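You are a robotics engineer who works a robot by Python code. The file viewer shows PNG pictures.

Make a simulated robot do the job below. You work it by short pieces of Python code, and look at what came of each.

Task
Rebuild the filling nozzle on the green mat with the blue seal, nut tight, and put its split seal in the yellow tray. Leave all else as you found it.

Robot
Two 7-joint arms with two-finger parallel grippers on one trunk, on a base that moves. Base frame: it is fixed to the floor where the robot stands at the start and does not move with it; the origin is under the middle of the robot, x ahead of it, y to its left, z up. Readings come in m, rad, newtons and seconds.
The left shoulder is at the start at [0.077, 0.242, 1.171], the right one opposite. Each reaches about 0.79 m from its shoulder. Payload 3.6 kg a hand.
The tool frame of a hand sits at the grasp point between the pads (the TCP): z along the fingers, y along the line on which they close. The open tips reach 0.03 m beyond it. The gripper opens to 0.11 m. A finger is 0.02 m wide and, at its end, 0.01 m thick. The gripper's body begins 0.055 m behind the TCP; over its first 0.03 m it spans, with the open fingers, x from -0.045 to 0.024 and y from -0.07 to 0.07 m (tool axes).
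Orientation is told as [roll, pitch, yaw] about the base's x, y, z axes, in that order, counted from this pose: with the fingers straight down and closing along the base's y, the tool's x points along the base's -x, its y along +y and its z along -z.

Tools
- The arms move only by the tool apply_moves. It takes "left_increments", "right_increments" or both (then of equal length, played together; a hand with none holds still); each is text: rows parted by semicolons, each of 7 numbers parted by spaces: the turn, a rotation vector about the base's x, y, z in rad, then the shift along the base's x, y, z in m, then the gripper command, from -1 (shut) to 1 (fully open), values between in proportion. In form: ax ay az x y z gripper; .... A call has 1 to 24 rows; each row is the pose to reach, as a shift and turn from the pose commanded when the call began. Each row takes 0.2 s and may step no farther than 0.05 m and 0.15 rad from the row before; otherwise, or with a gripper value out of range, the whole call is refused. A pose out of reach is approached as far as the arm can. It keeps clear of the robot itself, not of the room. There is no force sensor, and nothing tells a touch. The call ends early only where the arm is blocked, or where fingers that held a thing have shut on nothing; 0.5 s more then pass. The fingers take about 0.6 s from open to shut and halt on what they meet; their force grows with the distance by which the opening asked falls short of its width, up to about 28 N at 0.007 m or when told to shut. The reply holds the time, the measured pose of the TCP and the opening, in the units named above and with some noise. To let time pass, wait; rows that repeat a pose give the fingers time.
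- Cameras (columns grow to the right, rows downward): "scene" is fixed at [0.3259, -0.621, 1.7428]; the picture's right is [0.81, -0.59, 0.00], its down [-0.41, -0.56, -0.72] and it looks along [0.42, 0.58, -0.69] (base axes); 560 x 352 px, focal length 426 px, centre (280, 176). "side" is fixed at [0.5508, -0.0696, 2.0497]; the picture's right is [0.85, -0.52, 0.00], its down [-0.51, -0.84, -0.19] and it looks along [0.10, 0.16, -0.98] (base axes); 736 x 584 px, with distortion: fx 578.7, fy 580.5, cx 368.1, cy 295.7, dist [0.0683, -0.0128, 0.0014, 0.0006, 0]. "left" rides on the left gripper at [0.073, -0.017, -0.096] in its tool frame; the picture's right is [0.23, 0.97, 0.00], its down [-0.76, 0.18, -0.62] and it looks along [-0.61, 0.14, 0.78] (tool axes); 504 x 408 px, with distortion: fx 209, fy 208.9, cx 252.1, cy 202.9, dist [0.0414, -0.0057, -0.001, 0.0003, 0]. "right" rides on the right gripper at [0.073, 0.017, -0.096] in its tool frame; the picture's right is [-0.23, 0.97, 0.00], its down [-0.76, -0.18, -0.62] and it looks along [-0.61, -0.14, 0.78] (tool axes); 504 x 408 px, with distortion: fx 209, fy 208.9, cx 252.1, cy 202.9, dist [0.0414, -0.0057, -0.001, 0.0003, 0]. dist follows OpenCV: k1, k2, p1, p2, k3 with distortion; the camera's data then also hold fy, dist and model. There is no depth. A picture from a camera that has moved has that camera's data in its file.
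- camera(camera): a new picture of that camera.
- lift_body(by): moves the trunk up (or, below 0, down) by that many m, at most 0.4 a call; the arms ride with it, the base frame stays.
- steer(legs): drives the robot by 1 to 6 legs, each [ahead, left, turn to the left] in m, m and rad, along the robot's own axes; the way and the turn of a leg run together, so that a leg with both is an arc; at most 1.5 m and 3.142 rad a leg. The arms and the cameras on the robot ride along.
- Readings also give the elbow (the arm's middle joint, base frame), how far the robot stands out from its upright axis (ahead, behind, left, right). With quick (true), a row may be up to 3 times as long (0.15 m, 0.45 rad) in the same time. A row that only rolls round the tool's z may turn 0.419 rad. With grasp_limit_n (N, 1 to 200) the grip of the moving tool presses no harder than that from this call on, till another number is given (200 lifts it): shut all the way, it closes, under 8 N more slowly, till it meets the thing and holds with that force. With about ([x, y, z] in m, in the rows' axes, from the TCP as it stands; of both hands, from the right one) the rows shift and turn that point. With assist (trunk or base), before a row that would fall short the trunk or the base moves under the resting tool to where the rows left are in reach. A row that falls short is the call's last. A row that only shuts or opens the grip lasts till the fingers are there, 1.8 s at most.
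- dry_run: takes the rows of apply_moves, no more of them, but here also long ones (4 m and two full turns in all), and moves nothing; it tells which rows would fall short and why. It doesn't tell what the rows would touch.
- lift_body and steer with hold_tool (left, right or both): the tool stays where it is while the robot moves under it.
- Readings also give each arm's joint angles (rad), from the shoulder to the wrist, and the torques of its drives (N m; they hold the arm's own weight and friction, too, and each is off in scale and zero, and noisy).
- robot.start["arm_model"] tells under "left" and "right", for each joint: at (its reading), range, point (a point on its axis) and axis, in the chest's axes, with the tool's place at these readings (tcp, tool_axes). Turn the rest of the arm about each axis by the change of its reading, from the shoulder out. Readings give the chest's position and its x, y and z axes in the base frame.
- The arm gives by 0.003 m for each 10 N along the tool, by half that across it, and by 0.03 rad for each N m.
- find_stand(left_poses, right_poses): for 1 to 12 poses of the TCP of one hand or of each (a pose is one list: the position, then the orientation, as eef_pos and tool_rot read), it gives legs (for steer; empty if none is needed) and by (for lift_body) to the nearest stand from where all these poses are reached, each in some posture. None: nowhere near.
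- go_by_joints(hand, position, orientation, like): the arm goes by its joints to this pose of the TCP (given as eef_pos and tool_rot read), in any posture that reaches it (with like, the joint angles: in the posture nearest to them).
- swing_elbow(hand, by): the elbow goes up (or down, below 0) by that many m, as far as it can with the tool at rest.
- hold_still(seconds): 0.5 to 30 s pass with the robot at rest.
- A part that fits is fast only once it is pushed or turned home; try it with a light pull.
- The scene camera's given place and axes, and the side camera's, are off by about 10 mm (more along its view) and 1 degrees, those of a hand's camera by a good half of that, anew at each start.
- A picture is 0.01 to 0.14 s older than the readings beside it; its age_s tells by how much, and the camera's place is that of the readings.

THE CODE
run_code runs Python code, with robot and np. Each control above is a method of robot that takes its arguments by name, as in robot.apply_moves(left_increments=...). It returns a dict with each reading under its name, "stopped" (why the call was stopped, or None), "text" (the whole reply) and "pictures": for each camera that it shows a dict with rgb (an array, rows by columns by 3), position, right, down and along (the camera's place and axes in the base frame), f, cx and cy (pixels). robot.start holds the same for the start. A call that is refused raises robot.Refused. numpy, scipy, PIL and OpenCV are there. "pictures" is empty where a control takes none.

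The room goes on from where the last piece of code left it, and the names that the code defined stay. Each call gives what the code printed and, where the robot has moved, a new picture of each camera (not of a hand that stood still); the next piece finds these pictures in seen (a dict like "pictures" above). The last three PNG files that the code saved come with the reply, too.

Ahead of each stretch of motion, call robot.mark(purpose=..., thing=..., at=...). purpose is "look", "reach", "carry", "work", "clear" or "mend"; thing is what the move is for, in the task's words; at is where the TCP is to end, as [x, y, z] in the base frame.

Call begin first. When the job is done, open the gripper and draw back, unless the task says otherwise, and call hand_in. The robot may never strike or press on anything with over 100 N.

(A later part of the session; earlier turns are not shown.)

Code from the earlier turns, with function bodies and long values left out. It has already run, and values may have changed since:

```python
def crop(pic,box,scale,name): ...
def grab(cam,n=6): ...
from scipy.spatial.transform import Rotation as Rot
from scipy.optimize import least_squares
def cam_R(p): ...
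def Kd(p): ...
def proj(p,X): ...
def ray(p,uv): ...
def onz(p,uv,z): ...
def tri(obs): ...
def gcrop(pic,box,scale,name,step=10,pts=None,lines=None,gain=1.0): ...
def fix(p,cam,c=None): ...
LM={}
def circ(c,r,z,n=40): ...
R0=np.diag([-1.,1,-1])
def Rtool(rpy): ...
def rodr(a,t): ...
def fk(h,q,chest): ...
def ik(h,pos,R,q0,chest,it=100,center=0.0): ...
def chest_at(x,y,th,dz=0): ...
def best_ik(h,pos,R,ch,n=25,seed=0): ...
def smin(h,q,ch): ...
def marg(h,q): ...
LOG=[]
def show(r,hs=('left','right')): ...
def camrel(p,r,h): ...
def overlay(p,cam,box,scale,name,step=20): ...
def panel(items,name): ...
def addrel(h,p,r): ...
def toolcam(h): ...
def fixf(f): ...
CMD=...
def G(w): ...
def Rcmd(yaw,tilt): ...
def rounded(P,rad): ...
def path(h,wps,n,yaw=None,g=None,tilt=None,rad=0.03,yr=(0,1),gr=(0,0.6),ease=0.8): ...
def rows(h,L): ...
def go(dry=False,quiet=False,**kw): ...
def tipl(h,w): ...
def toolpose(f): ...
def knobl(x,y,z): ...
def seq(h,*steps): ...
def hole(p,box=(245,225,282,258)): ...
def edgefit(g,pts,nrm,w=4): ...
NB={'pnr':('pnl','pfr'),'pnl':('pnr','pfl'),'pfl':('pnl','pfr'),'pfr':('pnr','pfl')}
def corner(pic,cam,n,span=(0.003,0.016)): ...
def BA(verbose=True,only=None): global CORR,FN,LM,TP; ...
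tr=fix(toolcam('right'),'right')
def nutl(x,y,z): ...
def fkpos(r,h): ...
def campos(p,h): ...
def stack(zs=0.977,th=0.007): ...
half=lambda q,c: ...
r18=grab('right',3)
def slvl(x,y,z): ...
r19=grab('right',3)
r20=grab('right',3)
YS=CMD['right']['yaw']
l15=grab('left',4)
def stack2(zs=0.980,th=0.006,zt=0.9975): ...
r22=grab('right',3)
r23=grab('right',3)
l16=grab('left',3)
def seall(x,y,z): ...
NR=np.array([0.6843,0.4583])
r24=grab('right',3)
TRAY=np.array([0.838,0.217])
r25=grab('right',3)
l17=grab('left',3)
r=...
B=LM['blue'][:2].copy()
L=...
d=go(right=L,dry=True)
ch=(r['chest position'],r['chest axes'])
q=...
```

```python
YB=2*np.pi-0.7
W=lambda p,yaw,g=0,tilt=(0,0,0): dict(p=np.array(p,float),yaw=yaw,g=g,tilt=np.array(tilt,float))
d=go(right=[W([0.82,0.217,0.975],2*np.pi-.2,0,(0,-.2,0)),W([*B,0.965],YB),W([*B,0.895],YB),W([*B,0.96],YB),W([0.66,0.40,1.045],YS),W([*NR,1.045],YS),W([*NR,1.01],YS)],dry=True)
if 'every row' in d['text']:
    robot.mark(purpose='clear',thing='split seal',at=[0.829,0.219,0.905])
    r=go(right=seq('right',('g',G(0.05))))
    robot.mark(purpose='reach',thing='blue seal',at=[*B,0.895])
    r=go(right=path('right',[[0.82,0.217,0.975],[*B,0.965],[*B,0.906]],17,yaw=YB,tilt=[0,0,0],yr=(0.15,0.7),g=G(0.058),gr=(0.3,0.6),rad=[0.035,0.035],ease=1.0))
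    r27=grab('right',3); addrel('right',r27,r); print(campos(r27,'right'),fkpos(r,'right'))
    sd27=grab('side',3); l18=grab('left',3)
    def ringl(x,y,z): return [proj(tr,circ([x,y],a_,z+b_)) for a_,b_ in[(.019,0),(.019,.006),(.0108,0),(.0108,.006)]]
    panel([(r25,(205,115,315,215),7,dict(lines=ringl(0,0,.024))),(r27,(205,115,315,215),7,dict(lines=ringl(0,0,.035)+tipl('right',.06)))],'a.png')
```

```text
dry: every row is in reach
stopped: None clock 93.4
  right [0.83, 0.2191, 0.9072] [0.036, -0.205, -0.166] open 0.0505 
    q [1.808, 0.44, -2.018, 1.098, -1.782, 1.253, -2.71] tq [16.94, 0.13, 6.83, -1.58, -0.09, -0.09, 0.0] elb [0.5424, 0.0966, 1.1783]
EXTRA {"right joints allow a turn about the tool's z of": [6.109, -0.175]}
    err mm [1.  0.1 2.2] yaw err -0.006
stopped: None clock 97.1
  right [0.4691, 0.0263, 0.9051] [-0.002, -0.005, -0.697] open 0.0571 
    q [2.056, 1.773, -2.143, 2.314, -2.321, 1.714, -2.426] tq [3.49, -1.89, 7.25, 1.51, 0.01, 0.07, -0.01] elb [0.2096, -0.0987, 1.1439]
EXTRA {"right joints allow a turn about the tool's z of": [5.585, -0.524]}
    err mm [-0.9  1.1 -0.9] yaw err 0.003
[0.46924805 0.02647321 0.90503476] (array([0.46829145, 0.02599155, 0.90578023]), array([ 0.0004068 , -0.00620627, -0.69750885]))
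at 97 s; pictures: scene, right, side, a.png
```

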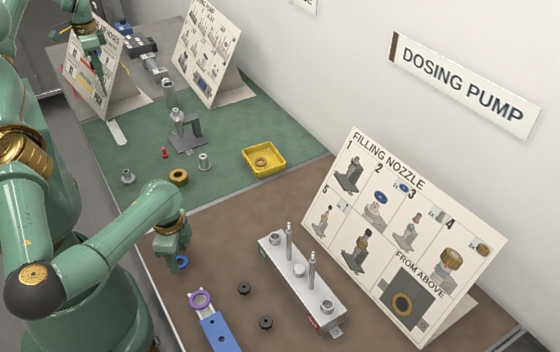

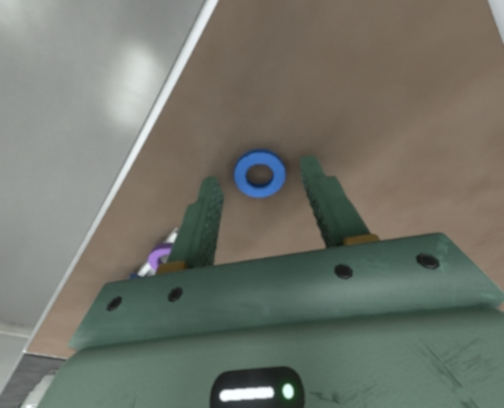

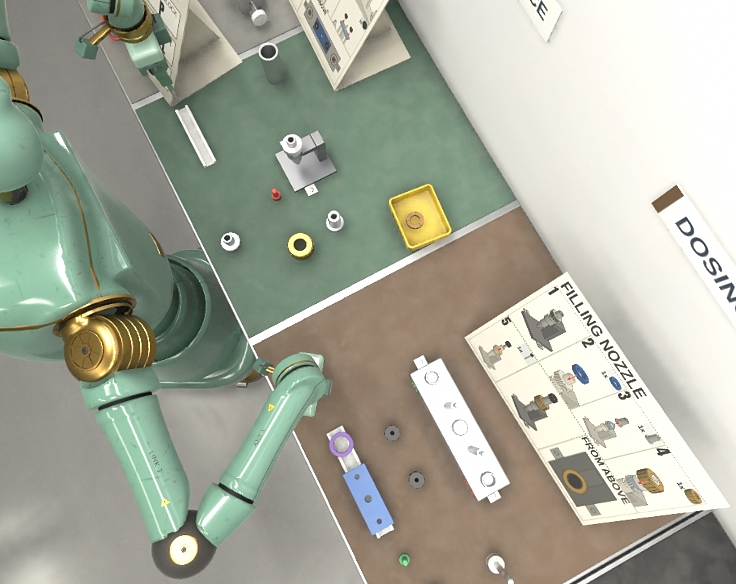

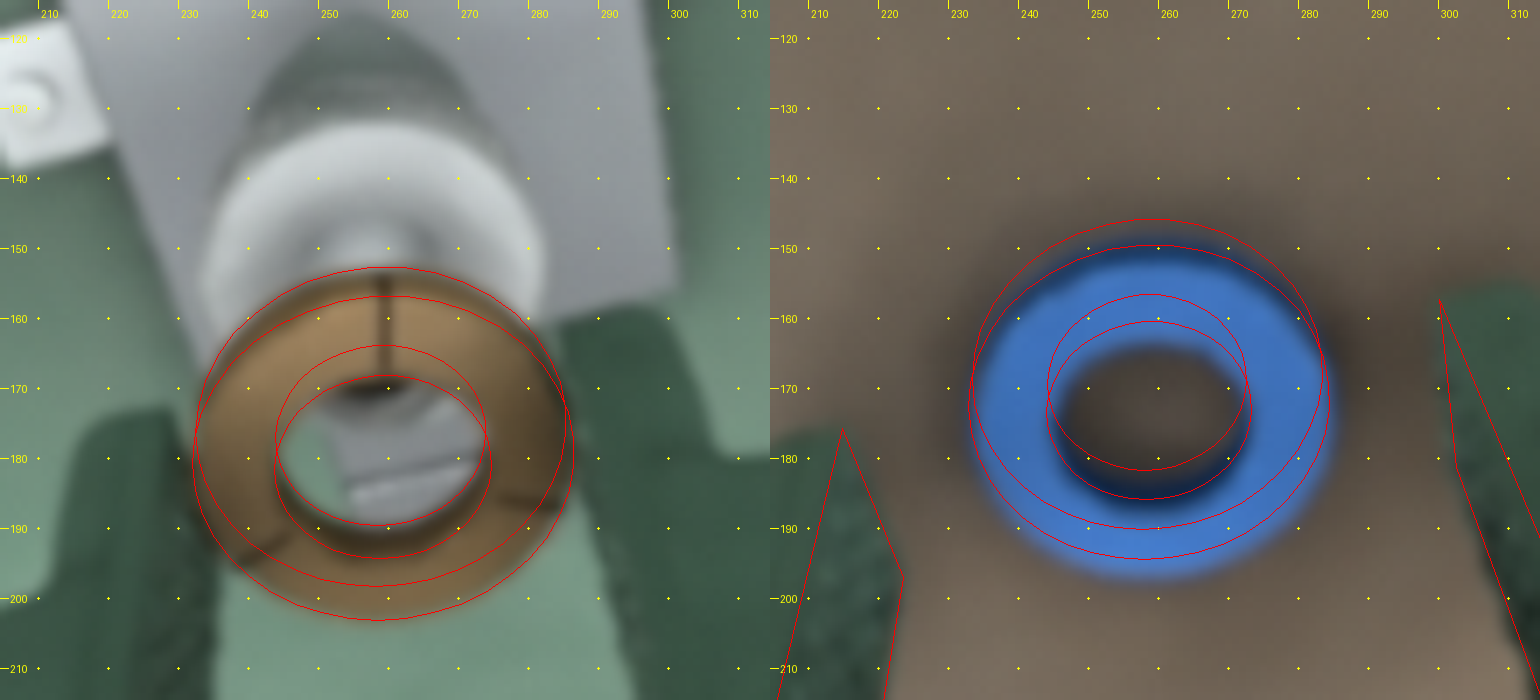

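```python
def fitcirc(img,cam,items,x0,free=(0,1),w=2.5,it=3):
    """items: (radius,dz,a0,a1,sign); sign +1: value falls outward"""
    x=np.array(x0,float)
    for k in range(it):
        data=[]
        for rad,dz,a0,a1,sg in items:
            t=np.radians(np.linspace(a0,a1,int(abs(a1-a0)/6)+2)); D=np.stack([np.cos(t),np.sin(t),0*t],1)
            P_=proj(cam,x+[0,0,dz]+rad*D); T=proj(cam,x+[0,0,dz]+rad*np.stack([np.cos(t+.01),np.sin(t+.01),0*t],1))-P_
            n=np.stack([T[:,1],-T[:,0]],1); n/=np.linalg.norm(n,axis=1)[:,None]; n*=np.sign(((P_-proj(cam,x+[0,0,dz]))*n).sum(1))[:,None]
            E,s=edgefit(img*sg,P_,n,w); data.append((rad,dz,D,E,n))
        def res(v):
            y=x.copy(); y[list(free)]=v
            return np.concatenate([((proj(cam,y+[0,0,dz]+rad*D)-E)*n).sum(1) for rad,dz,D,E,n in data])
        s=least_squares(res,x[list(free)],loss='soft_l1',f_scale=.3,x_scale=.001); x[list(free)]=s.x
    return x,np.sqrt((s.fun**2).mean())
lum=lambda p:p['rgb']@[.3,.5,.2]
RING=[(.0189,0,0,354,1),(.0105,0,0,354,-1)]
x,e=fitcirc(r27['rgb'][...,2],tr,RING,[-.0018,.0002,.0343]); print(x,e)
print(fitcirc(r27['rgb'][...,2],tr,RING,[-.0018,.0002,.0343],free=(0,1,2)))
def toworld(h,v): return (Rcmd(CMD[h]['yaw'],CMD[h]['tilt']).as_matrix()@R0@np.array([v[0],v[1],0]))[:2]
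B2=B+toworld('right',x)*0.85; print(B2)
r=go(right=path('right',[[*B2,0.8957]],3,g=G(0.05),gr=(0,1)))
r28=grab('right',3); addrel('right',r28,r); print(campos(r28,'right'),fkpos(r,'right'))
x,e=fitcirc(r28['rgb'][...,2],tr,RING,[0,0,.0243]); print(x,e); print(fitcirc(r28['rgb'][...,2],tr,RING,x,free=(0,1,2)))
if abs(x[0])<0.0012:
    r=go(right=seq('right',('g',-1)))
    r29=grab('right',3); addrel('right',r29,r)
    print(fitcirc(r29['rgb'][...,2],tr,RING,[0,0,.0243]),fitcirc(r29['rgb'][...,2],tr,RING,x,free=(0,1,2)))
    panel([(p_,(205,115,315,215),7,dict(lines=ringl(0,0,.024))) for p_ in(r28,r29)],'a.png')
```

```text
[-0.001638    0.00001632  0.0343    ] 0.2677173177319458
(array([-0.00138809,  0.00006079,  0.03383071]), np.float64(0.2590835613969531))
[0.47111812 0.02432816]
stopped: None clock 98.3
  right [0.4705, 0.0241, 0.8961] [-0.002, -0.004, -0.701] open 0.0488 
    q [2.044, 1.761, -2.168, 2.293, -2.318, 1.67, -2.409] tq [3.49, -2.7, 6.95, 1.36, 0.01, 0.0, -0.05] elb [0.2117, -0.0938, 1.1428]
EXTRA {"right joints allow a turn about the tool's z of": [5.585, -0.524]}
    err mm [-0.6 -0.2  0.4] yaw err -0.001
[0.47099582 0.0255681  0.89607887] (array([0.46975636, 0.02358299, 0.89620306]), array([-0.00078046, -0.0041224 , -0.70004862]))
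[0.00156835 0.00037521 0.0243    ] 0.2806636090555115
(array([0.00119336, 0.00030439, 0.02498186]), np.float64(0.2643900173592626))
at 98 s; pictures: scene, right, side
```

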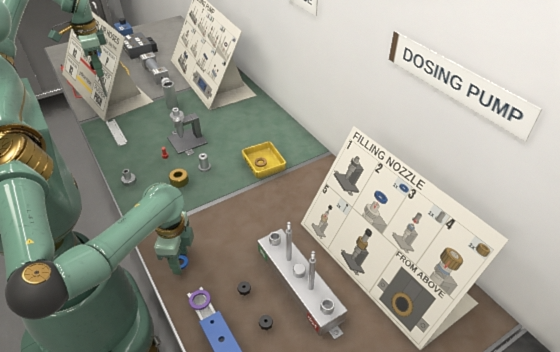

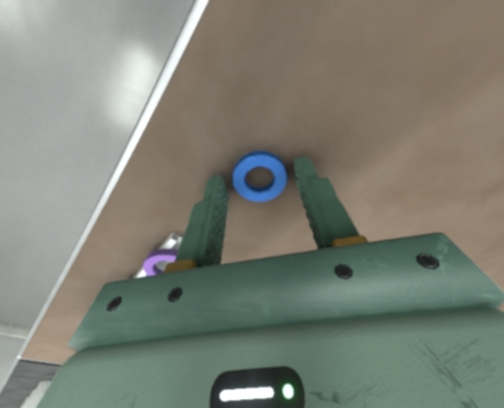

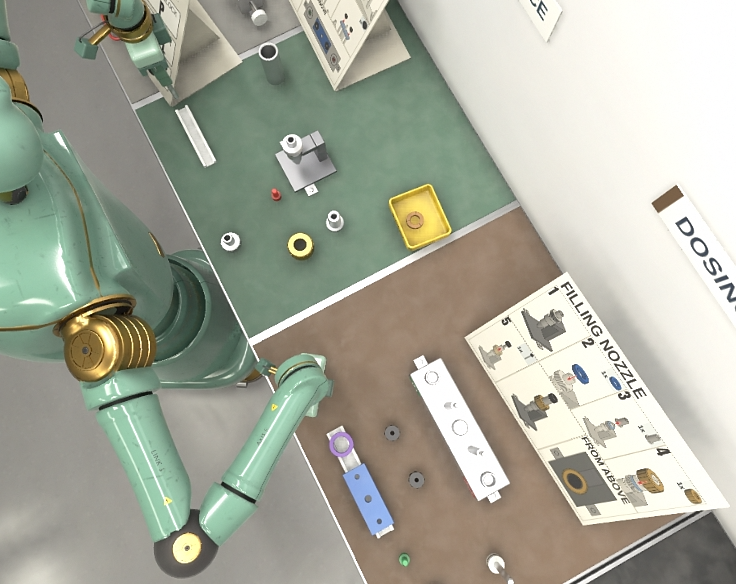

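```python
B3=B2+toworld('right',[0.0006,0])
r=go(right=seq('right',dict(wps=[[*B3,0.895]],n=1,g=G(0.044),gr=(0,1)),('g',-1)))
r29=grab('right',3); addrel('right',r29,r)
xb,e=fitcirc(r29['rgb'][...,2],tr,RING,[0.0005,0,.0243],free=(0,1,2)); print(xb,e)
if 0.035<r['right_opening']<0.040:
    NS=np.array([0.6841,0.4584])-(Rcmd(YS,np.zeros(3)).as_matrix()@R0@np.array([xb[0],xb[1],0]))[:2]; print(NS)
    robot.mark(purpose='carry',thing='blue seal',at=[*NS,1.0102])
    L=path('right',[[*B3,0.96],[0.645,0.38,1.05],[*NS,1.05],[*NS,1.031]],20,yaw=YS,yr=(0.25,0.75),rad=[0.035,0.04,0.012],ease=1.0)
    r=go(right=L)
    r30=grab('right',4); addrel('right',r30,r); l19=grab('left',4); print(campos(r30,'right'),fkpos(r,'right'))
    print(fitcirc(r30['rgb'][...,2]-r30['rgb'][...,0],tr,RING,xb,free=(0,1,2)))
    panel([(p_,(205,115,315,215),7,dict(lines=ringl(*xb))) for p_ in(r29,r30)],'a.png')
    gcrop(l19,(60,170,160,260),10,'b.png',gain=1.3)
```

```text
stopped: None clock 99.3
  right [0.4683, 0.0262, 0.8964] [-0.002, -0.003, -0.698] open 0.0369 
    q [2.04, 1.763, -2.168, 2.299, -2.32, 1.67, -2.405] tq [3.12, -2.8, 7.0, 1.08, 0.01, -0.08, 0.01] elb [0.2117, -0.0938, 1.1428]
EXTRA {"right joints allow a turn about the tool's z of": [5.585, -0.524]}
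    err mm [-2.4  1.5  1.4] yaw err 0.002
[-0.00036894  0.00022102  0.02363442] 0.43401198969586285
[0.68371084 0.45821692]
stopped: None clock 103.8
  right [0.6828, 0.4583, 1.0334] [-0.001, -0.003, -0.1] open 0.0369 
    q [1.981, 0.112, -1.752, 1.403, -1.85, 1.768, -2.368] tq [14.24, 0.42, 7.53, -1.76, -0.04, -0.07, -0.05] elb [0.5546, 0.1976, 1.2456]
EXTRA {"right joints allow a turn about the tool's z of": [5.76, -0.524]}
    err mm [-0.9  0.1  2.4] yaw err 0.0
[0.68282213 0.45847444 1.03284532] (array([0.68205604, 0.45822424, 1.03147462]), array([-0.0016358 , -0.00418804, -0.10109537]))
(array([-0.00042208, -0.00001888,  0.0242942 ]), np.float64(0.6968220755688538))
at 104 s; pictures: scene, right, side, a.png, b.png
```

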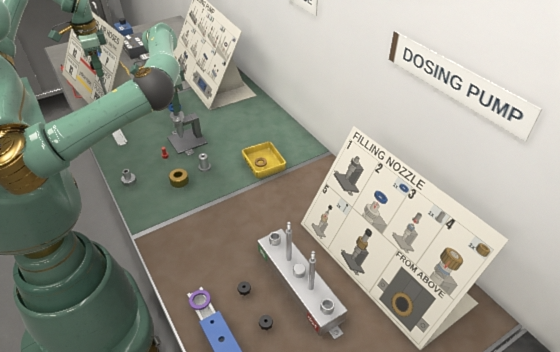

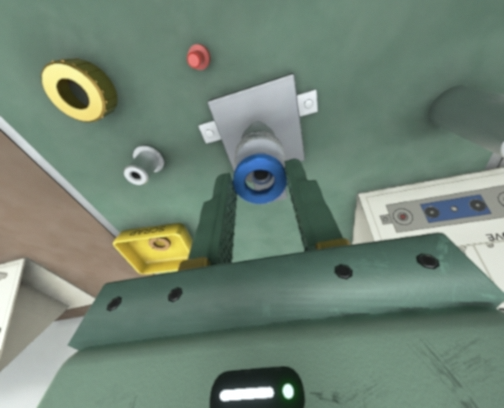

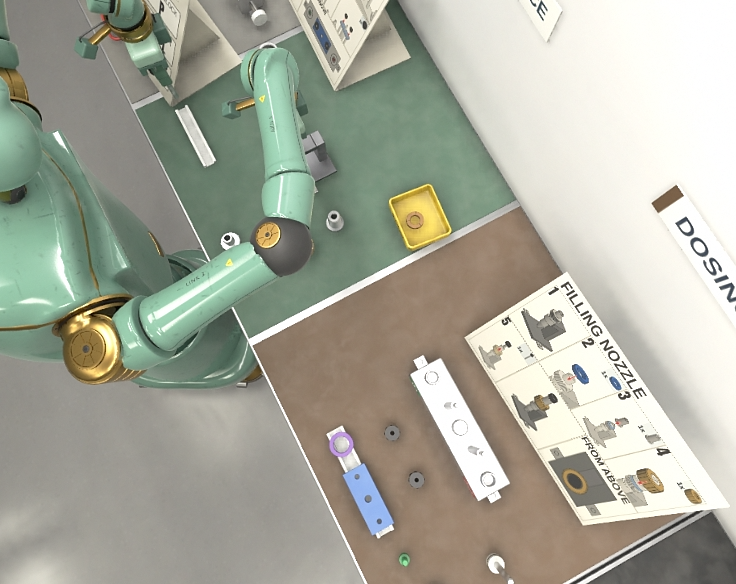

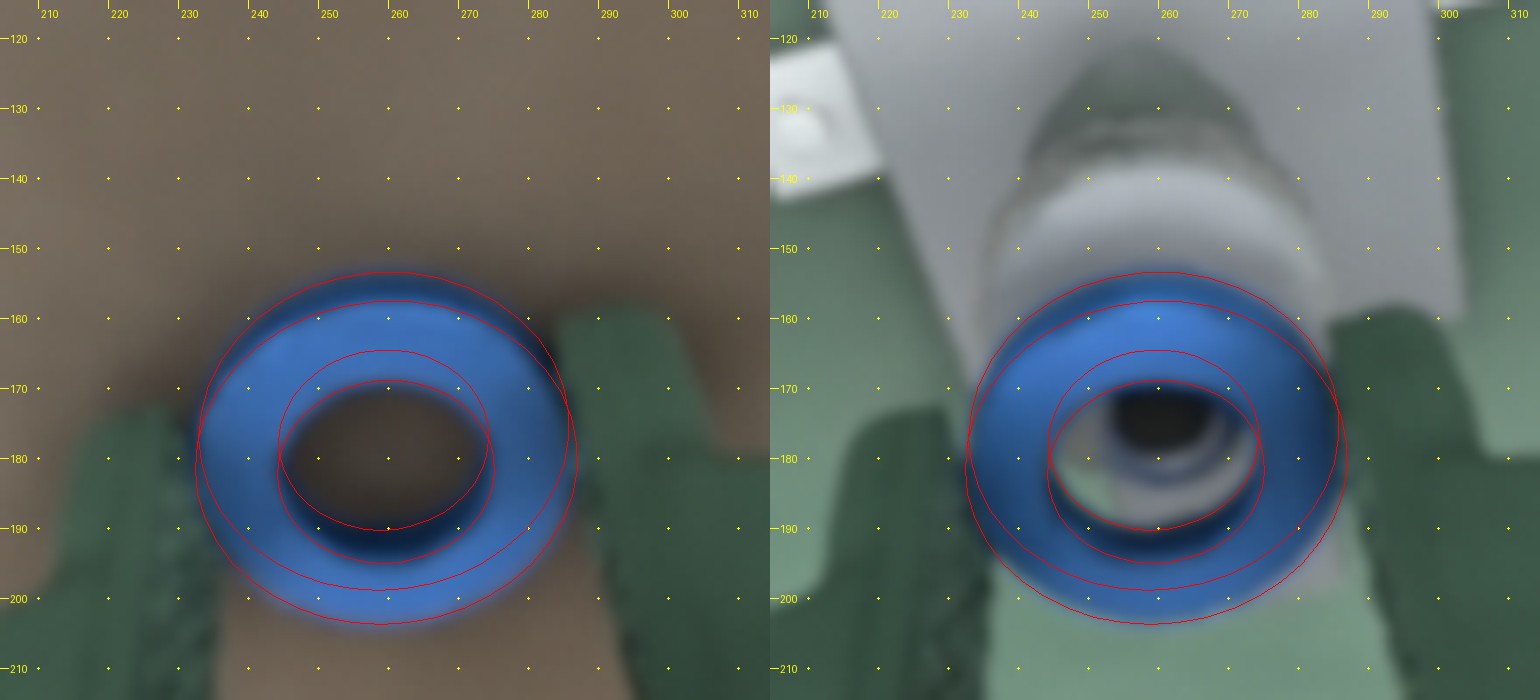

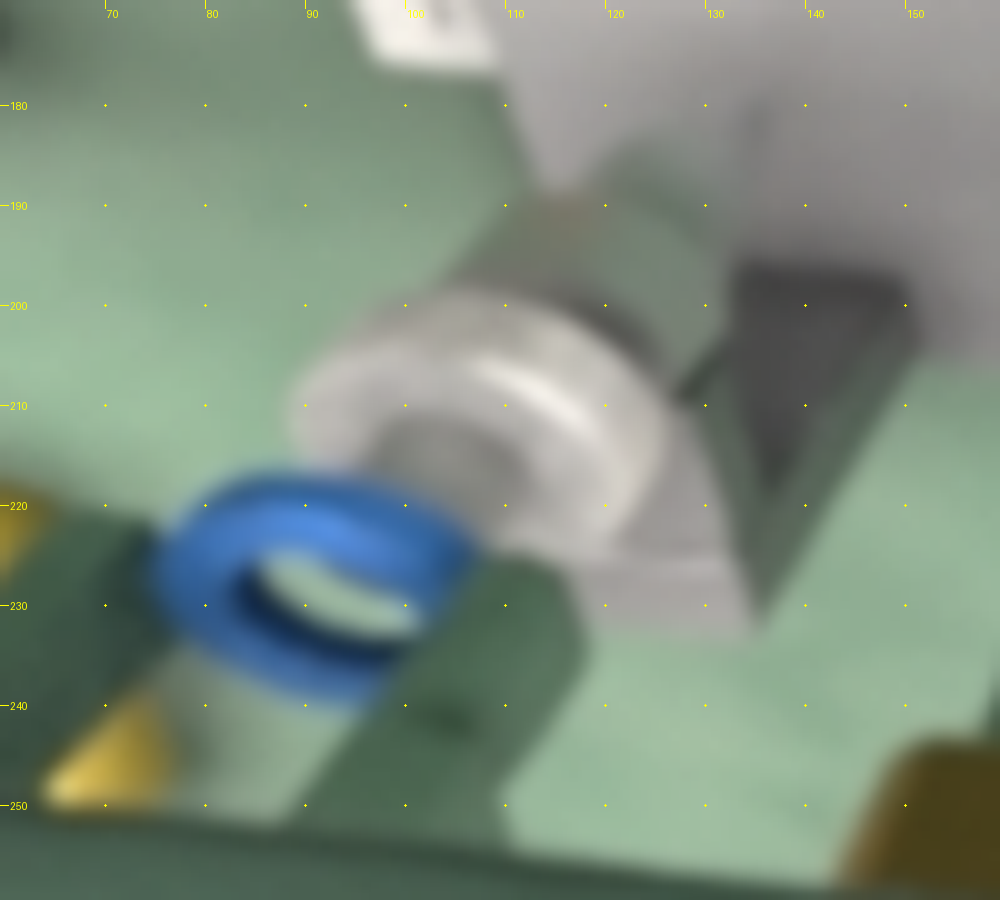

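```python
def blob(p,uv,rad,f,thr):
    u0,v0=int(round(uv[0])),int(round(uv[1])); v,u=np.mgrid[max(v0-rad,0):v0+rad+1,u0-rad:u0+rad+1]; g=f(p['rgb'][v,u]); w=np.clip((g-thr(g))/5,0,1)
    return np.array([(w*u).sum(),(w*v).sum()])/w.sum()
def locate(pic,r,h,extra=[]):
    obs=list(extra)
    for n in NB:
        X,ok,d=corner(pic,h,n,span=(0.002,0.012))
        if ok: obs.append((LM[n],X))
    t=fix(toolcam(h),h)
    p0=(2*np.array(r[h+'_eef_pos'])+campos(pic,h))/3
    Ra=Rot.from_matrix([Rtool(r[h+'_tool_rot']),cam_R(pic).T@cam_R(toolcam(h))]).mean().as_matrix()
    def res(x):
        R=Rot.from_rotvec(x[3:]).as_matrix()@Ra
        return np.r_[x/([.0006]*3+[.0015]*3),np.concatenate([(proj(t,R.T@(X-p0-x[:3]))-uv)/.25 for X,uv in obs])]
    s=least_squares(res,np.zeros(6),x_scale=.001,loss='soft_l1'); R=Rot.from_rotvec(s.x[3:]).as_matrix()@Ra
    return p0+s.x[:3],R,len(obs),np.sqrt((s.fun[6:]**2).mean())*.25
RD={r_['clock']:r_ for r_ in LOG}
for nm,p_,c in [('r18',r18,76.7),('r19',r19,77.7),('r20',r20,79.9),('r23',r23,86.4),('r24',r24,88.2),('r25',r25,89.8),('r30',r30,103.8)]:
    p,R,n,e=locate(p_,RD[c],'right'); print(nm,p.round(4),'pt at .03',(p+R@[0,0,.03]).round(4),n,round(e,2))
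print(fitcirc(lum(r24),tr,[(.0055,0,0,354,-1)],[0,0,.0145]),fitcirc(lum(r24),tr,[(.0055,0,100,260,-1)],[0,0,.0145]),fitcirc(lum(r23),tr,[(.0055,0,100,260,-1)],[0,0,.015]))
print(fitcirc(lum(r30),tr,[(.0055,0,100,260,-1)],[-.001,0.001,.0365]))
```

```text
r18 [0.6837 0.4597 1.0308] pt at .03 [0.6837 0.4597 1.0008] 2 0.13
r19 [0.6836 0.4594 1.0324] pt at .03 [0.6837 0.4593 1.0024] 3 0.11
r20 [0.6837 0.4584 1.0696] pt at .03 [0.6839 0.4583 1.0396] 3 0.07
r23 [0.6833 0.4605 1.0119] pt at .03 [0.6835 0.4604 0.9819] 2 0.09
r24 [0.6841 0.459  1.011 ] pt at .03 [0.6842 0.4589 0.981 ] 2 0.11
r25 [0.6836 0.459  1.0432] pt at .03 [0.6838 0.459  1.0132] 2 0.11
r30 [0.6827 0.4582 1.0332] pt at .03 [0.6828 0.4581 1.0032] 2 0.03
(array([0.00058919, 0.00021445, 0.0145    ]), np.float64(0.24642595771154005)) (array([0.00073589, 0.00010261, 0.0145    ]), np.float64(0.2507645355720815)) (array([-0.00051063, -0.00147828,  0.015     ]), np.float64(0.34188359416052494))
(array([-0.00066206,  0.00107438,  0.0365    ]), np.float64(0.07518157501203415))
at 104 s; pictures: none, as the robot has not moved
```

```python
NS2=NS+[0.0005,0.0009]
r=go(right=seq('right',dict(wps=[[*NS2,1.028]],n=2,ease=0),dict(wps=[[*NS2,1.0215]],n=3,ease=0)))
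r31=grab('right',4); addrel('right',r31,r); l20=grab('left',3)
p,R,n,e=locate(r31,r,'right'); print(p.round(4),(p+R@[0,0,.03]).round(4),n,e)
panel([(r31,(205,115,315,215),8,dict(lines=ringl(*xb))),(l20,(70,185,145,250),9,dict(gain=1.3))],'a.png')
```

```text
stopped: None clock 105.1
  right [0.6834, 0.4598, 1.0222] [-0.001, -0.003, -0.102] open 0.0369 
    q [1.962, 0.106, -1.759, 1.401, -1.859, 1.751, -2.356] tq [14.96, 0.66, 7.9, -1.24, -0.04, -0.05, 0.0] elb [0.5597, 0.1994, 1.2392]
EXTRA {"right joints allow a turn about the tool's z of": [5.76, -0.524]}
    err mm [-0.8  0.7  0.7] yaw err -0.002
[0.6831 0.4593 1.0226] [0.6832 0.4592 0.9926] 2 0.11900264039862687
at 105 s; pictures: scene, right, side, a.png
```

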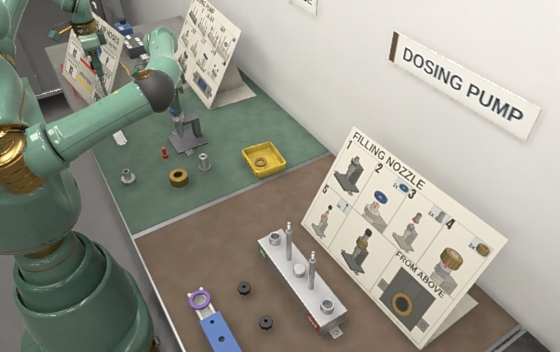

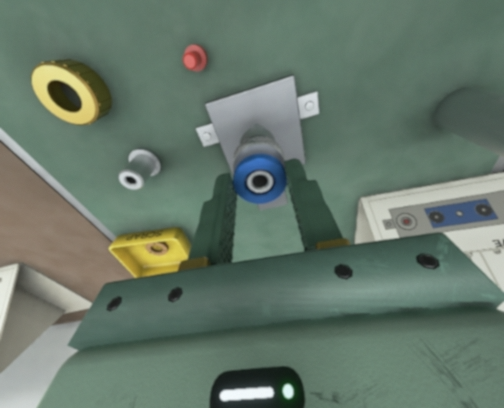

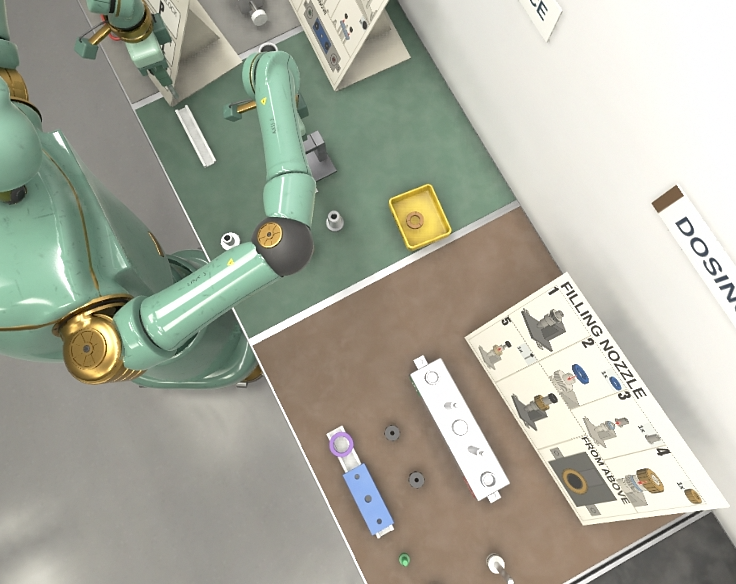

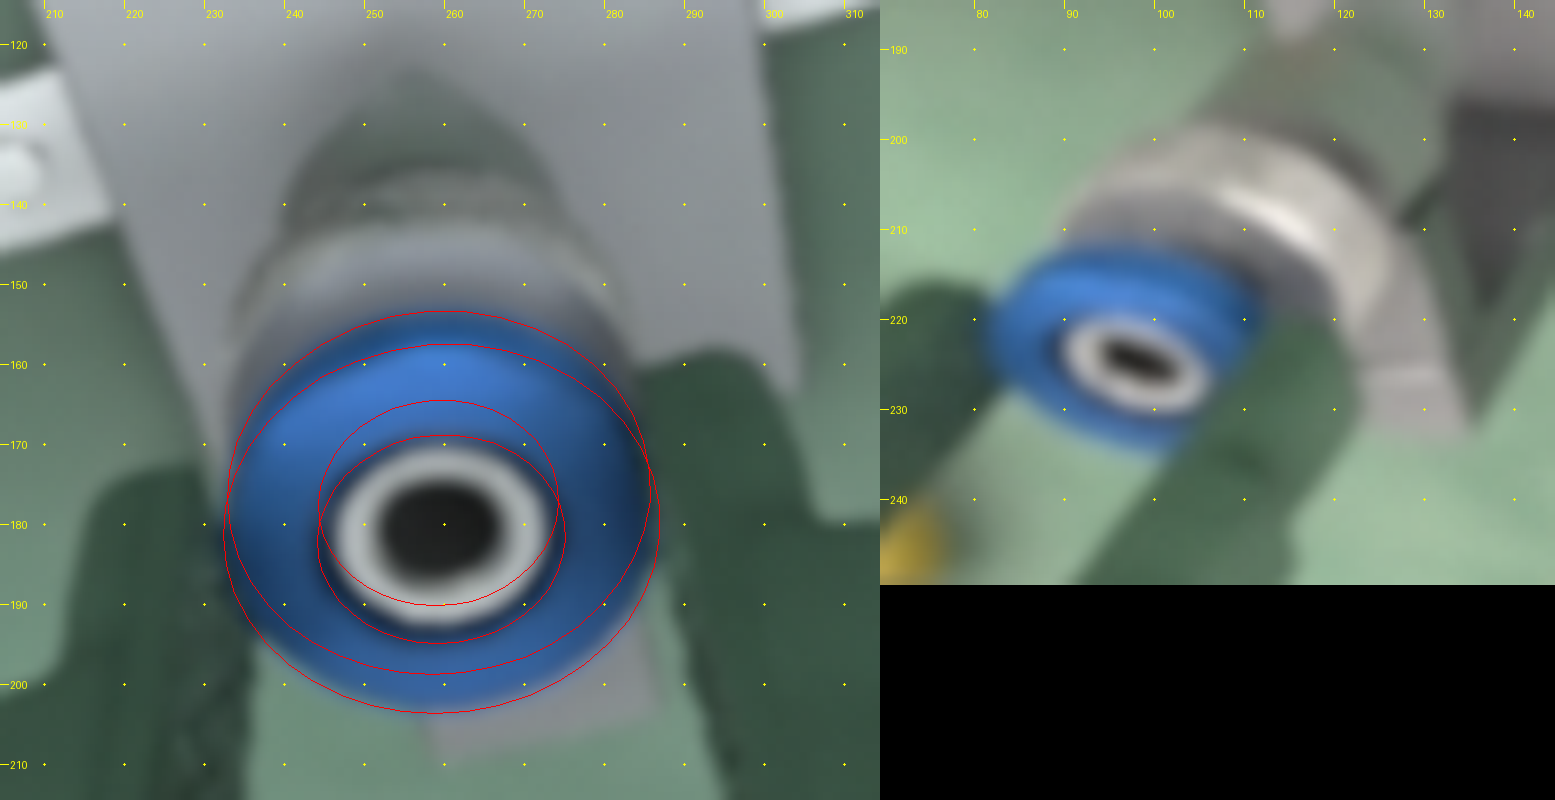

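```python
robot.mark(purpose='work',thing='blue seal',at=[*NS2,1.009])
r=go(right=path('right',[[*NS2,1.0078]],5,ease=0.6))
r32=grab('right',4); addrel('right',r32,r); l21=grab('left',3)
p,R,n,e=locate(r32,r,'right'); print(p.round(4),(p+R@[0,0,.03]).round(4),n,e)
panel([(r24,(205,115,315,215),7,dict(lines=ringl(*xb))),(r32,(205,115,315,215),7,dict(lines=ringl(*xb)))],'a.png')
panel([(p_,(70,185,145,250),9,dict(gain=1.3)) for p_ in(l16,l21)],'b.png')
```

```text
stopped: None clock 106.6
  right [0.6841, 0.4591, 1.011] [-0.001, -0.003, -0.102] open 0.0369 
    q [1.941, 0.105, -1.768, 1.401, -1.868, 1.73, -2.346] tq [12.55, 0.41, 5.85, -1.05, -0.09, -0.28, -0.03] elb [0.5588, 0.1997, 1.2309]
EXTRA {"right joints allow a turn about the tool's z of": [5.76, -0.698]}
    err mm [-0.1 -0.   3.2] yaw err -0.002
[0.6835 0.4595 1.0113] [0.6836 0.4594 0.9813] 2 0.11050702806074092
at 107 s; pictures: scene, right, side, a.png, b.png
```

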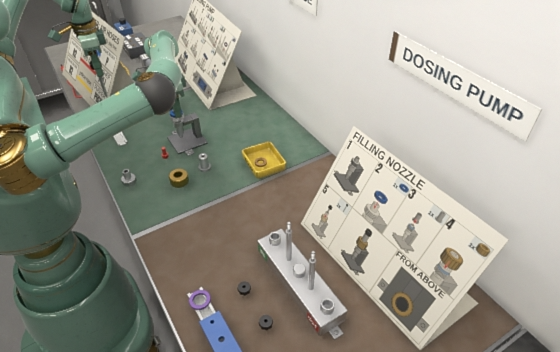

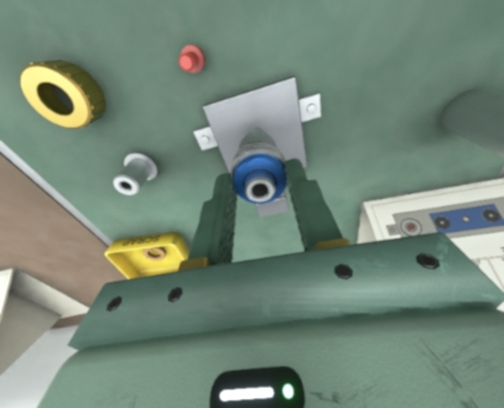

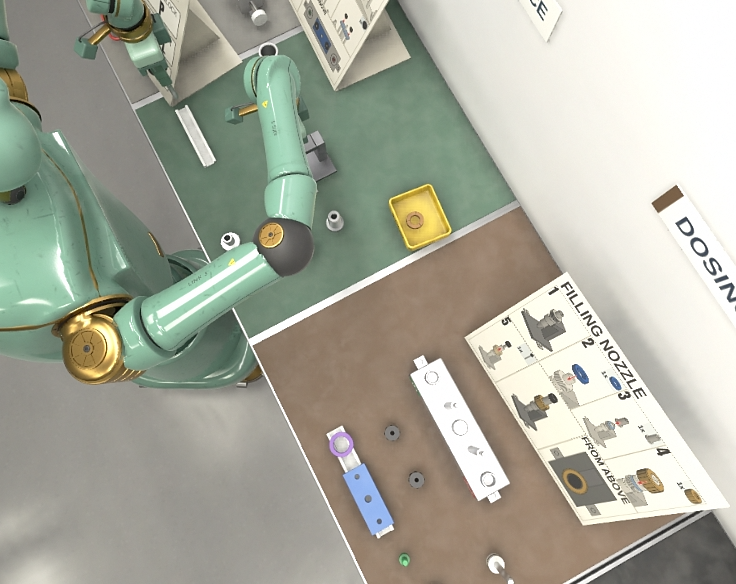

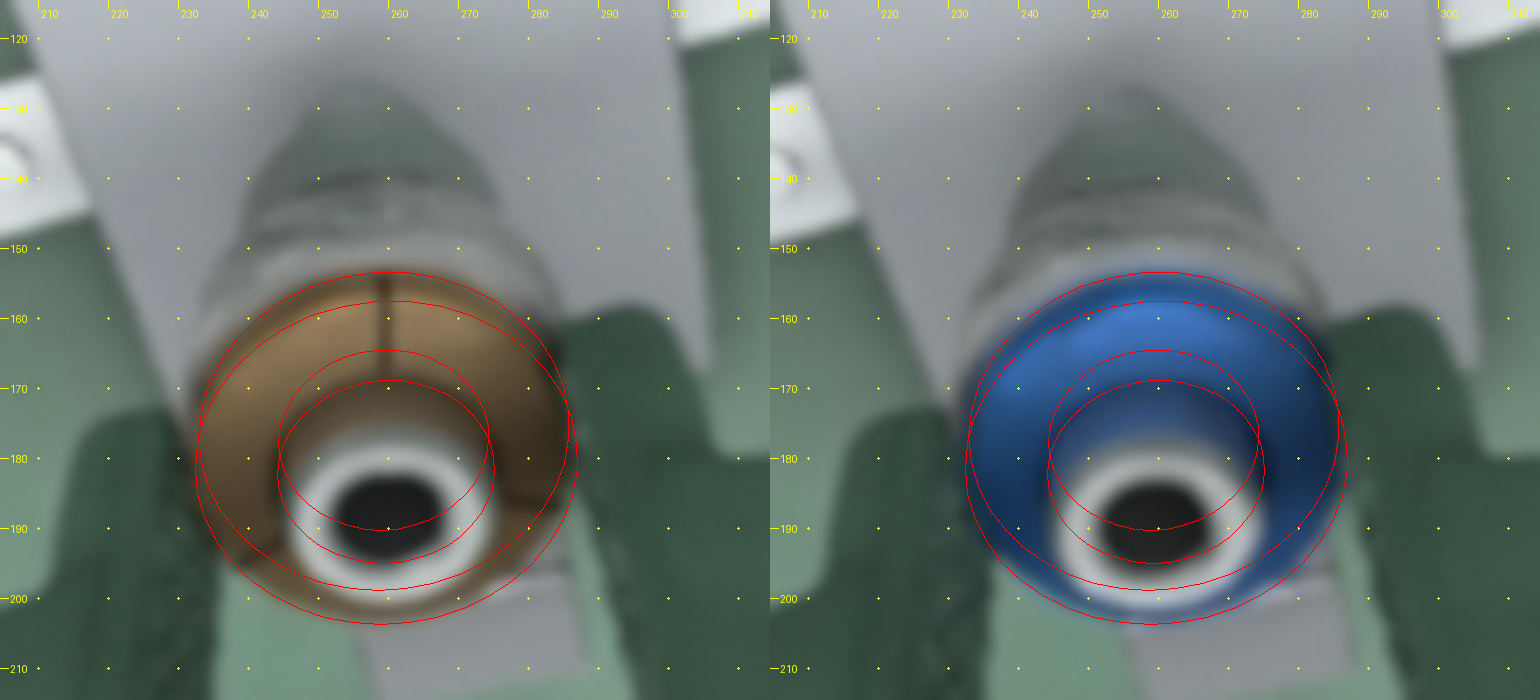

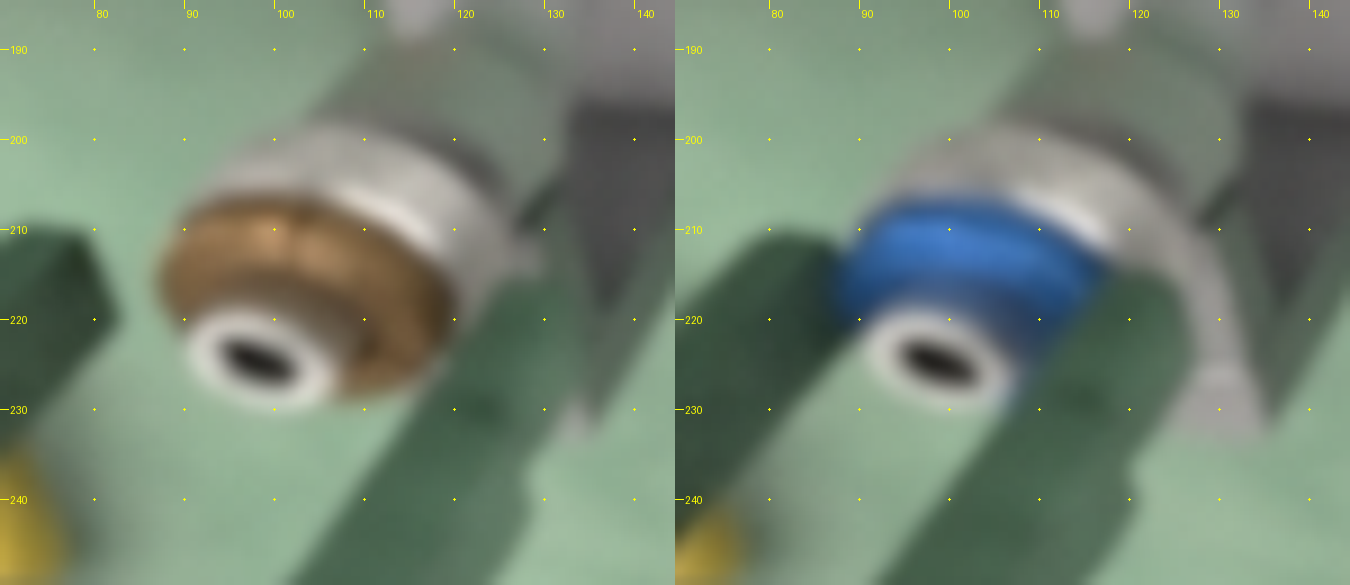

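```python
robot.mark(purpose='clear',thing='blue seal',at=[*NS2,1.0102])
r=go(right=seq('right',dict(wps=[[*NS2,1.0102]],n=1),('g',G(0.052))))
SL2=np.array([0.685,0.3046])
robot.mark(purpose='reach',thing='sleeve of the filling nozzle',at=[*SL2,0.909])
r=go(right=path('right',[[*NS2,1.05],[0.685,0.385,1.05],[*SL2,0.99],[*SL2,0.909]],14,rad=[0.015,0.03,0.035],ease=1.0))
r33=grab('right',3); addrel('right',r33,r); l22=grab('left',4); sd33=grab('side',3)
HS=[(.0056,0,-80,80,-1),(.0126,0,100,260,1)]
for nm,p_ in dict(r18=r18,r19=r19,r20=r20,r22=r22,r33=r33).items(): print(nm,fitcirc(lum(p_),tr,HS,[0,0,-.005]),hole(p_,(245,192,278,222)))
panel([(p_,(200,100,325,240),6,dict(lines=slvl(0,0,-.006))) for p_ in(r19,r33)],'a.png')
panel([(l15,(80,190,135,240),10),(l22,(80,190,135,240),10),(sd33,(275,125,308,165),12)],'b.png')
```

```text
stopped: None clock 107.2
  right [0.684, 0.4597, 1.0096] [-0.001, -0.003, -0.1] open 0.0515 
    q [1.941, 0.105, -1.768, 1.401, -1.868, 1.73, -2.346] tq [14.67, 0.74, 7.98, -1.22, 0.01, 0.0, 0.03] elb [0.5588, 0.1997, 1.2309]
EXTRA {"right joints allow a turn about the tool's z of": [5.76, -0.698]}
    err mm [-0.2  0.6 -0.6] yaw err 0.0
stopped: None clock 110.3
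  right [0.6843, 0.3055, 0.9104] [-0.001, -0.003, -0.1] open 0.0515 
    q [1.798, 0.525, -1.88, 1.672, -1.995, 1.536, -2.391] tq [14.87, 0.43, 8.35, 0.2, -0.04, -0.06, 0.0] elb [0.5286, 0.073, 1.181]
EXTRA {"right joints allow a turn about the tool's z of": [5.76, -0.698]}
    err mm [-0.7  0.9  1.4] yaw err 0.0
r18 (array([-0.00007417, -0.00078041, -0.005     ]), np.float64(0.3469293253257856)) [259.63564718 208.10323591]
r19 (array([ 0.00044751,  0.00007344, -0.005     ]), np.float64(0.5897095801964193)) [260.90335865 207.17894962]
r20 (array([ 0.00048779,  0.00002552, -0.005     ]), np.float64(0.5925637928653884)) [261.15156148 206.50061877]
r22 (array([ 0.00131193, -0.00050742, -0.005     ]), np.float64(0.4880270587731578)) [259.97800198 206.54329398]
r33 (array([ 0.00051082, -0.00020273, -0.005     ]), np.float64(0.4229759796612882)) [260.55993269 207.43051569]
at 110 s; pictures: scene, right, side, a.png, b.png
```

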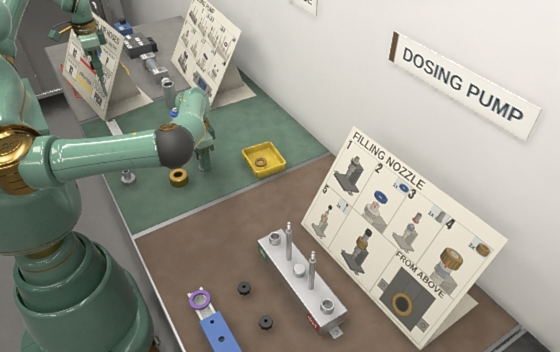

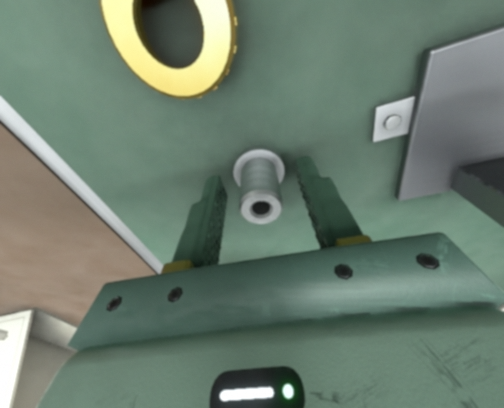

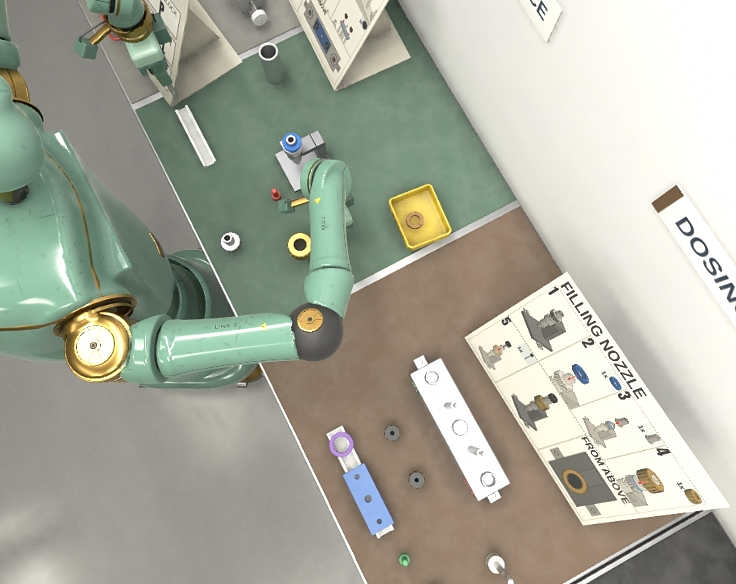

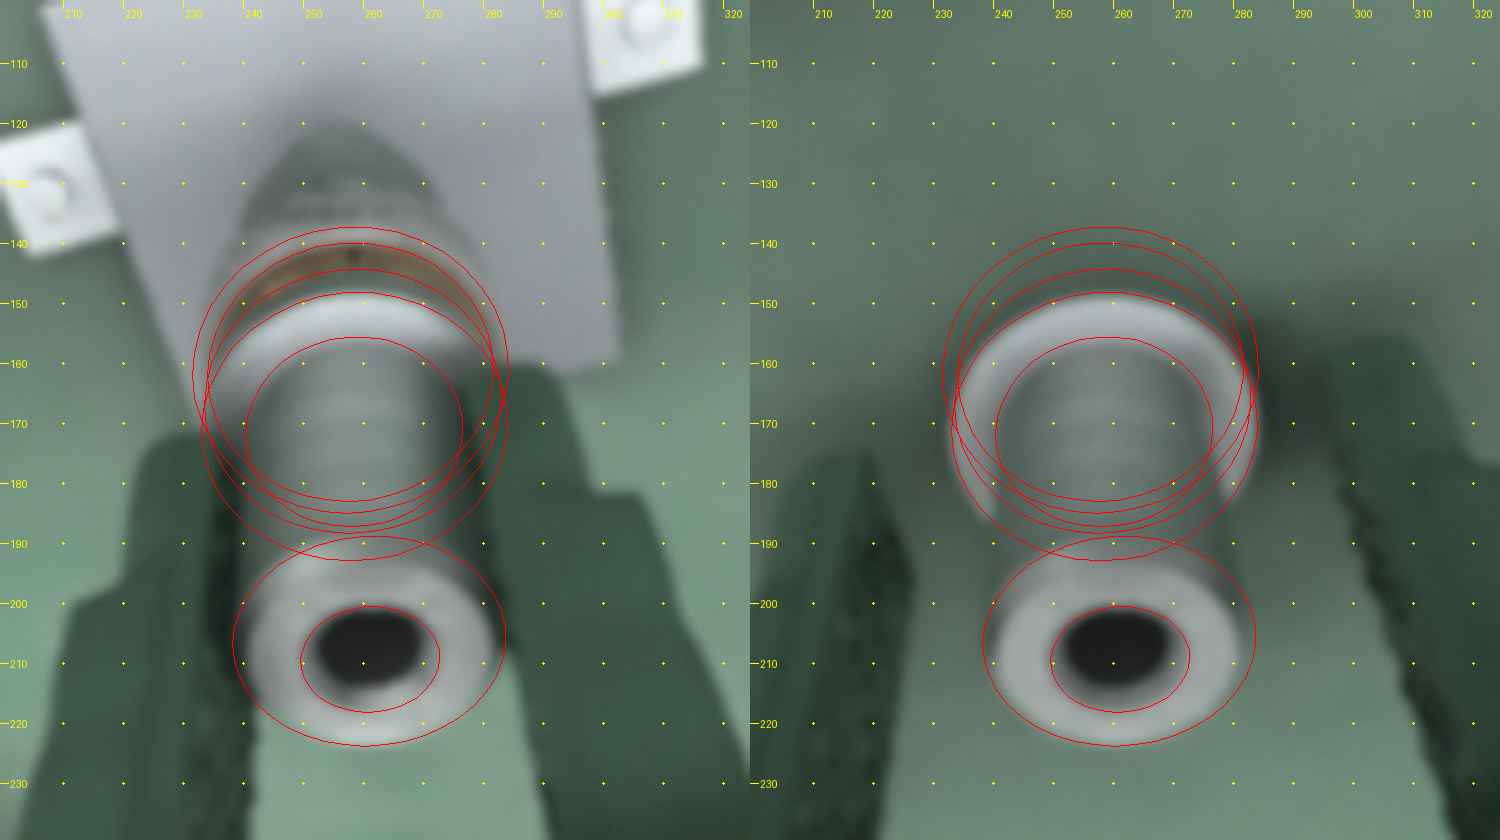

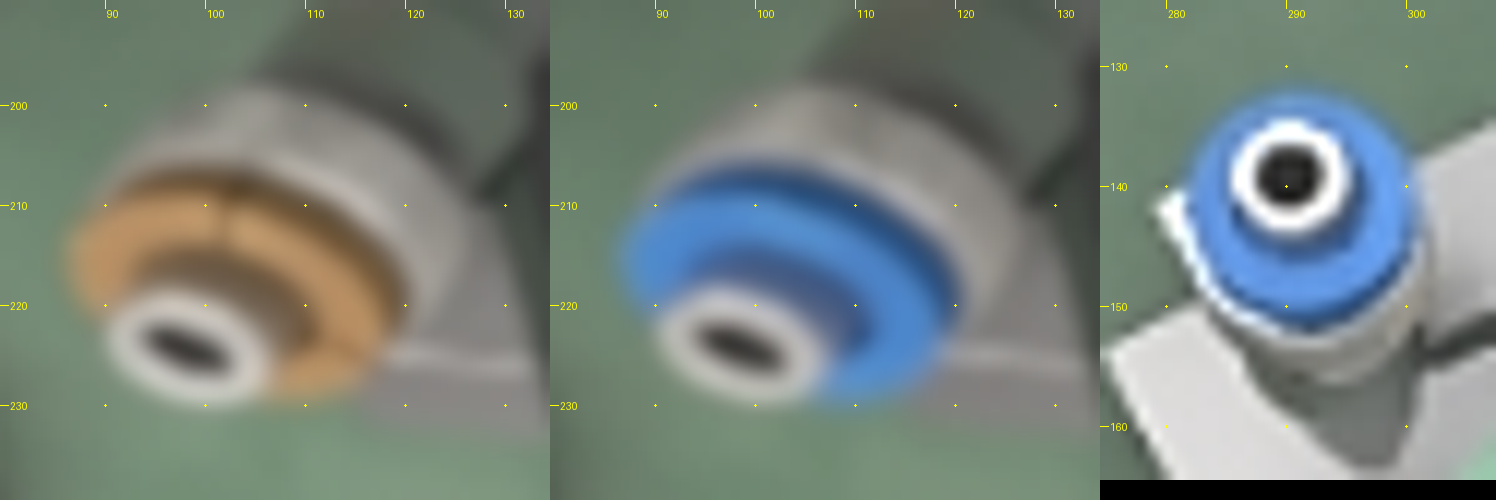

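```python
r=go(right=seq('right',('g',-1)),grasp_limit_n=200)
NS3=np.array([0.6845,0.4590])
robot.mark(purpose='carry',thing='sleeve of the filling nozzle',at=[*NS3,1.031])
r=go(right=path('right',[[*SL2,1.0],[0.6845,0.385,1.068],[*NS3,1.068],[*NS3,1.046]],14,rad=[0.035,0.03,0.014],ease=1.0))
r34=grab('right',4); addrel('right',r34,r); l23=grab('left',4)
p,R,n,e=locate(r34,r,'right'); print(p.round(4),(p+R@[0,0,.045]).round(4),n,e)
p,R,n,e=locate(r19,RD[77.7],'right'); print('ref',p.round(4),(p+R@[0,0,.045]).round(4),n,e)
FL=[(.0192,0,-60,60,1)]
for nm,p_ in dict(r19=r19,r20=r20,r33=r33,r34=r34).items(): print(nm,fitcirc(lum(p_),tr,HS,[0,0,-.005])[0].round(4),fitcirc(lum(p_),tr,FL,[0,0,.037])[0].round(4))
panel([(p_,(200,100,325,240),6,dict(lines=slvl(0,0,-.006))) for p_ in(r19,r34)],'a.png')
gcrop(l23,(60,170,160,260),10,'b.png',gain=1.3)
```

```text
stopped: None clock 111.1
  right [0.6838, 0.3056, 0.9107] [-0.001, -0.003, -0.102] open 0.0267 
    q [1.798, 0.527, -1.88, 1.674, -1.995, 1.536, -2.391] tq [14.12, -0.08, 7.5, -0.38, -0.09, 0.14, -0.01] elb [0.5286, 0.073, 1.181]
EXTRA {"right joints allow a turn about the tool's z of": [5.76, -0.698]}
    err mm [-1.2  1.   1.7] yaw err -0.002
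stopped: None clock 114.2
  right [0.6848, 0.4602, 1.0477] [-0.001, -0.003, -0.102] open 0.0267 
    q [2.025, 0.103, -1.756, 1.382, -1.815, 1.785, -2.393] tq [15.15, 1.4, 8.56, -1.85, -0.06, -0.08, 0.06] elb [0.5531, 0.1994, 1.2563]
EXTRA {"right joints allow a turn about the tool's z of": [5.76, -0.524]}
    err mm [0.3 1.2 1.7] yaw err -0.002
[0.6844 0.4592 1.0477] [0.6845 0.4591 1.0027] 3 0.07869881566428387
ref [0.6836 0.4594 1.0324] [0.6838 0.4592 0.9874] 3 0.11221219659359476
r19 [ 0.0004  0.0001 -0.005 ] [-0.0004  0.0001  0.037 ]
r20 [ 0.0005  0.     -0.005 ] [-0.0005  0.      0.037 ]
r33 [ 0.0005 -0.0002 -0.005 ] [-0.0007 -0.0002  0.037 ]
r34 [ 0.0005  0.0004 -0.005 ] [-0.0008  0.0001  0.037 ]
at 114 s; pictures: scene, right, side, a.png, b.png
```

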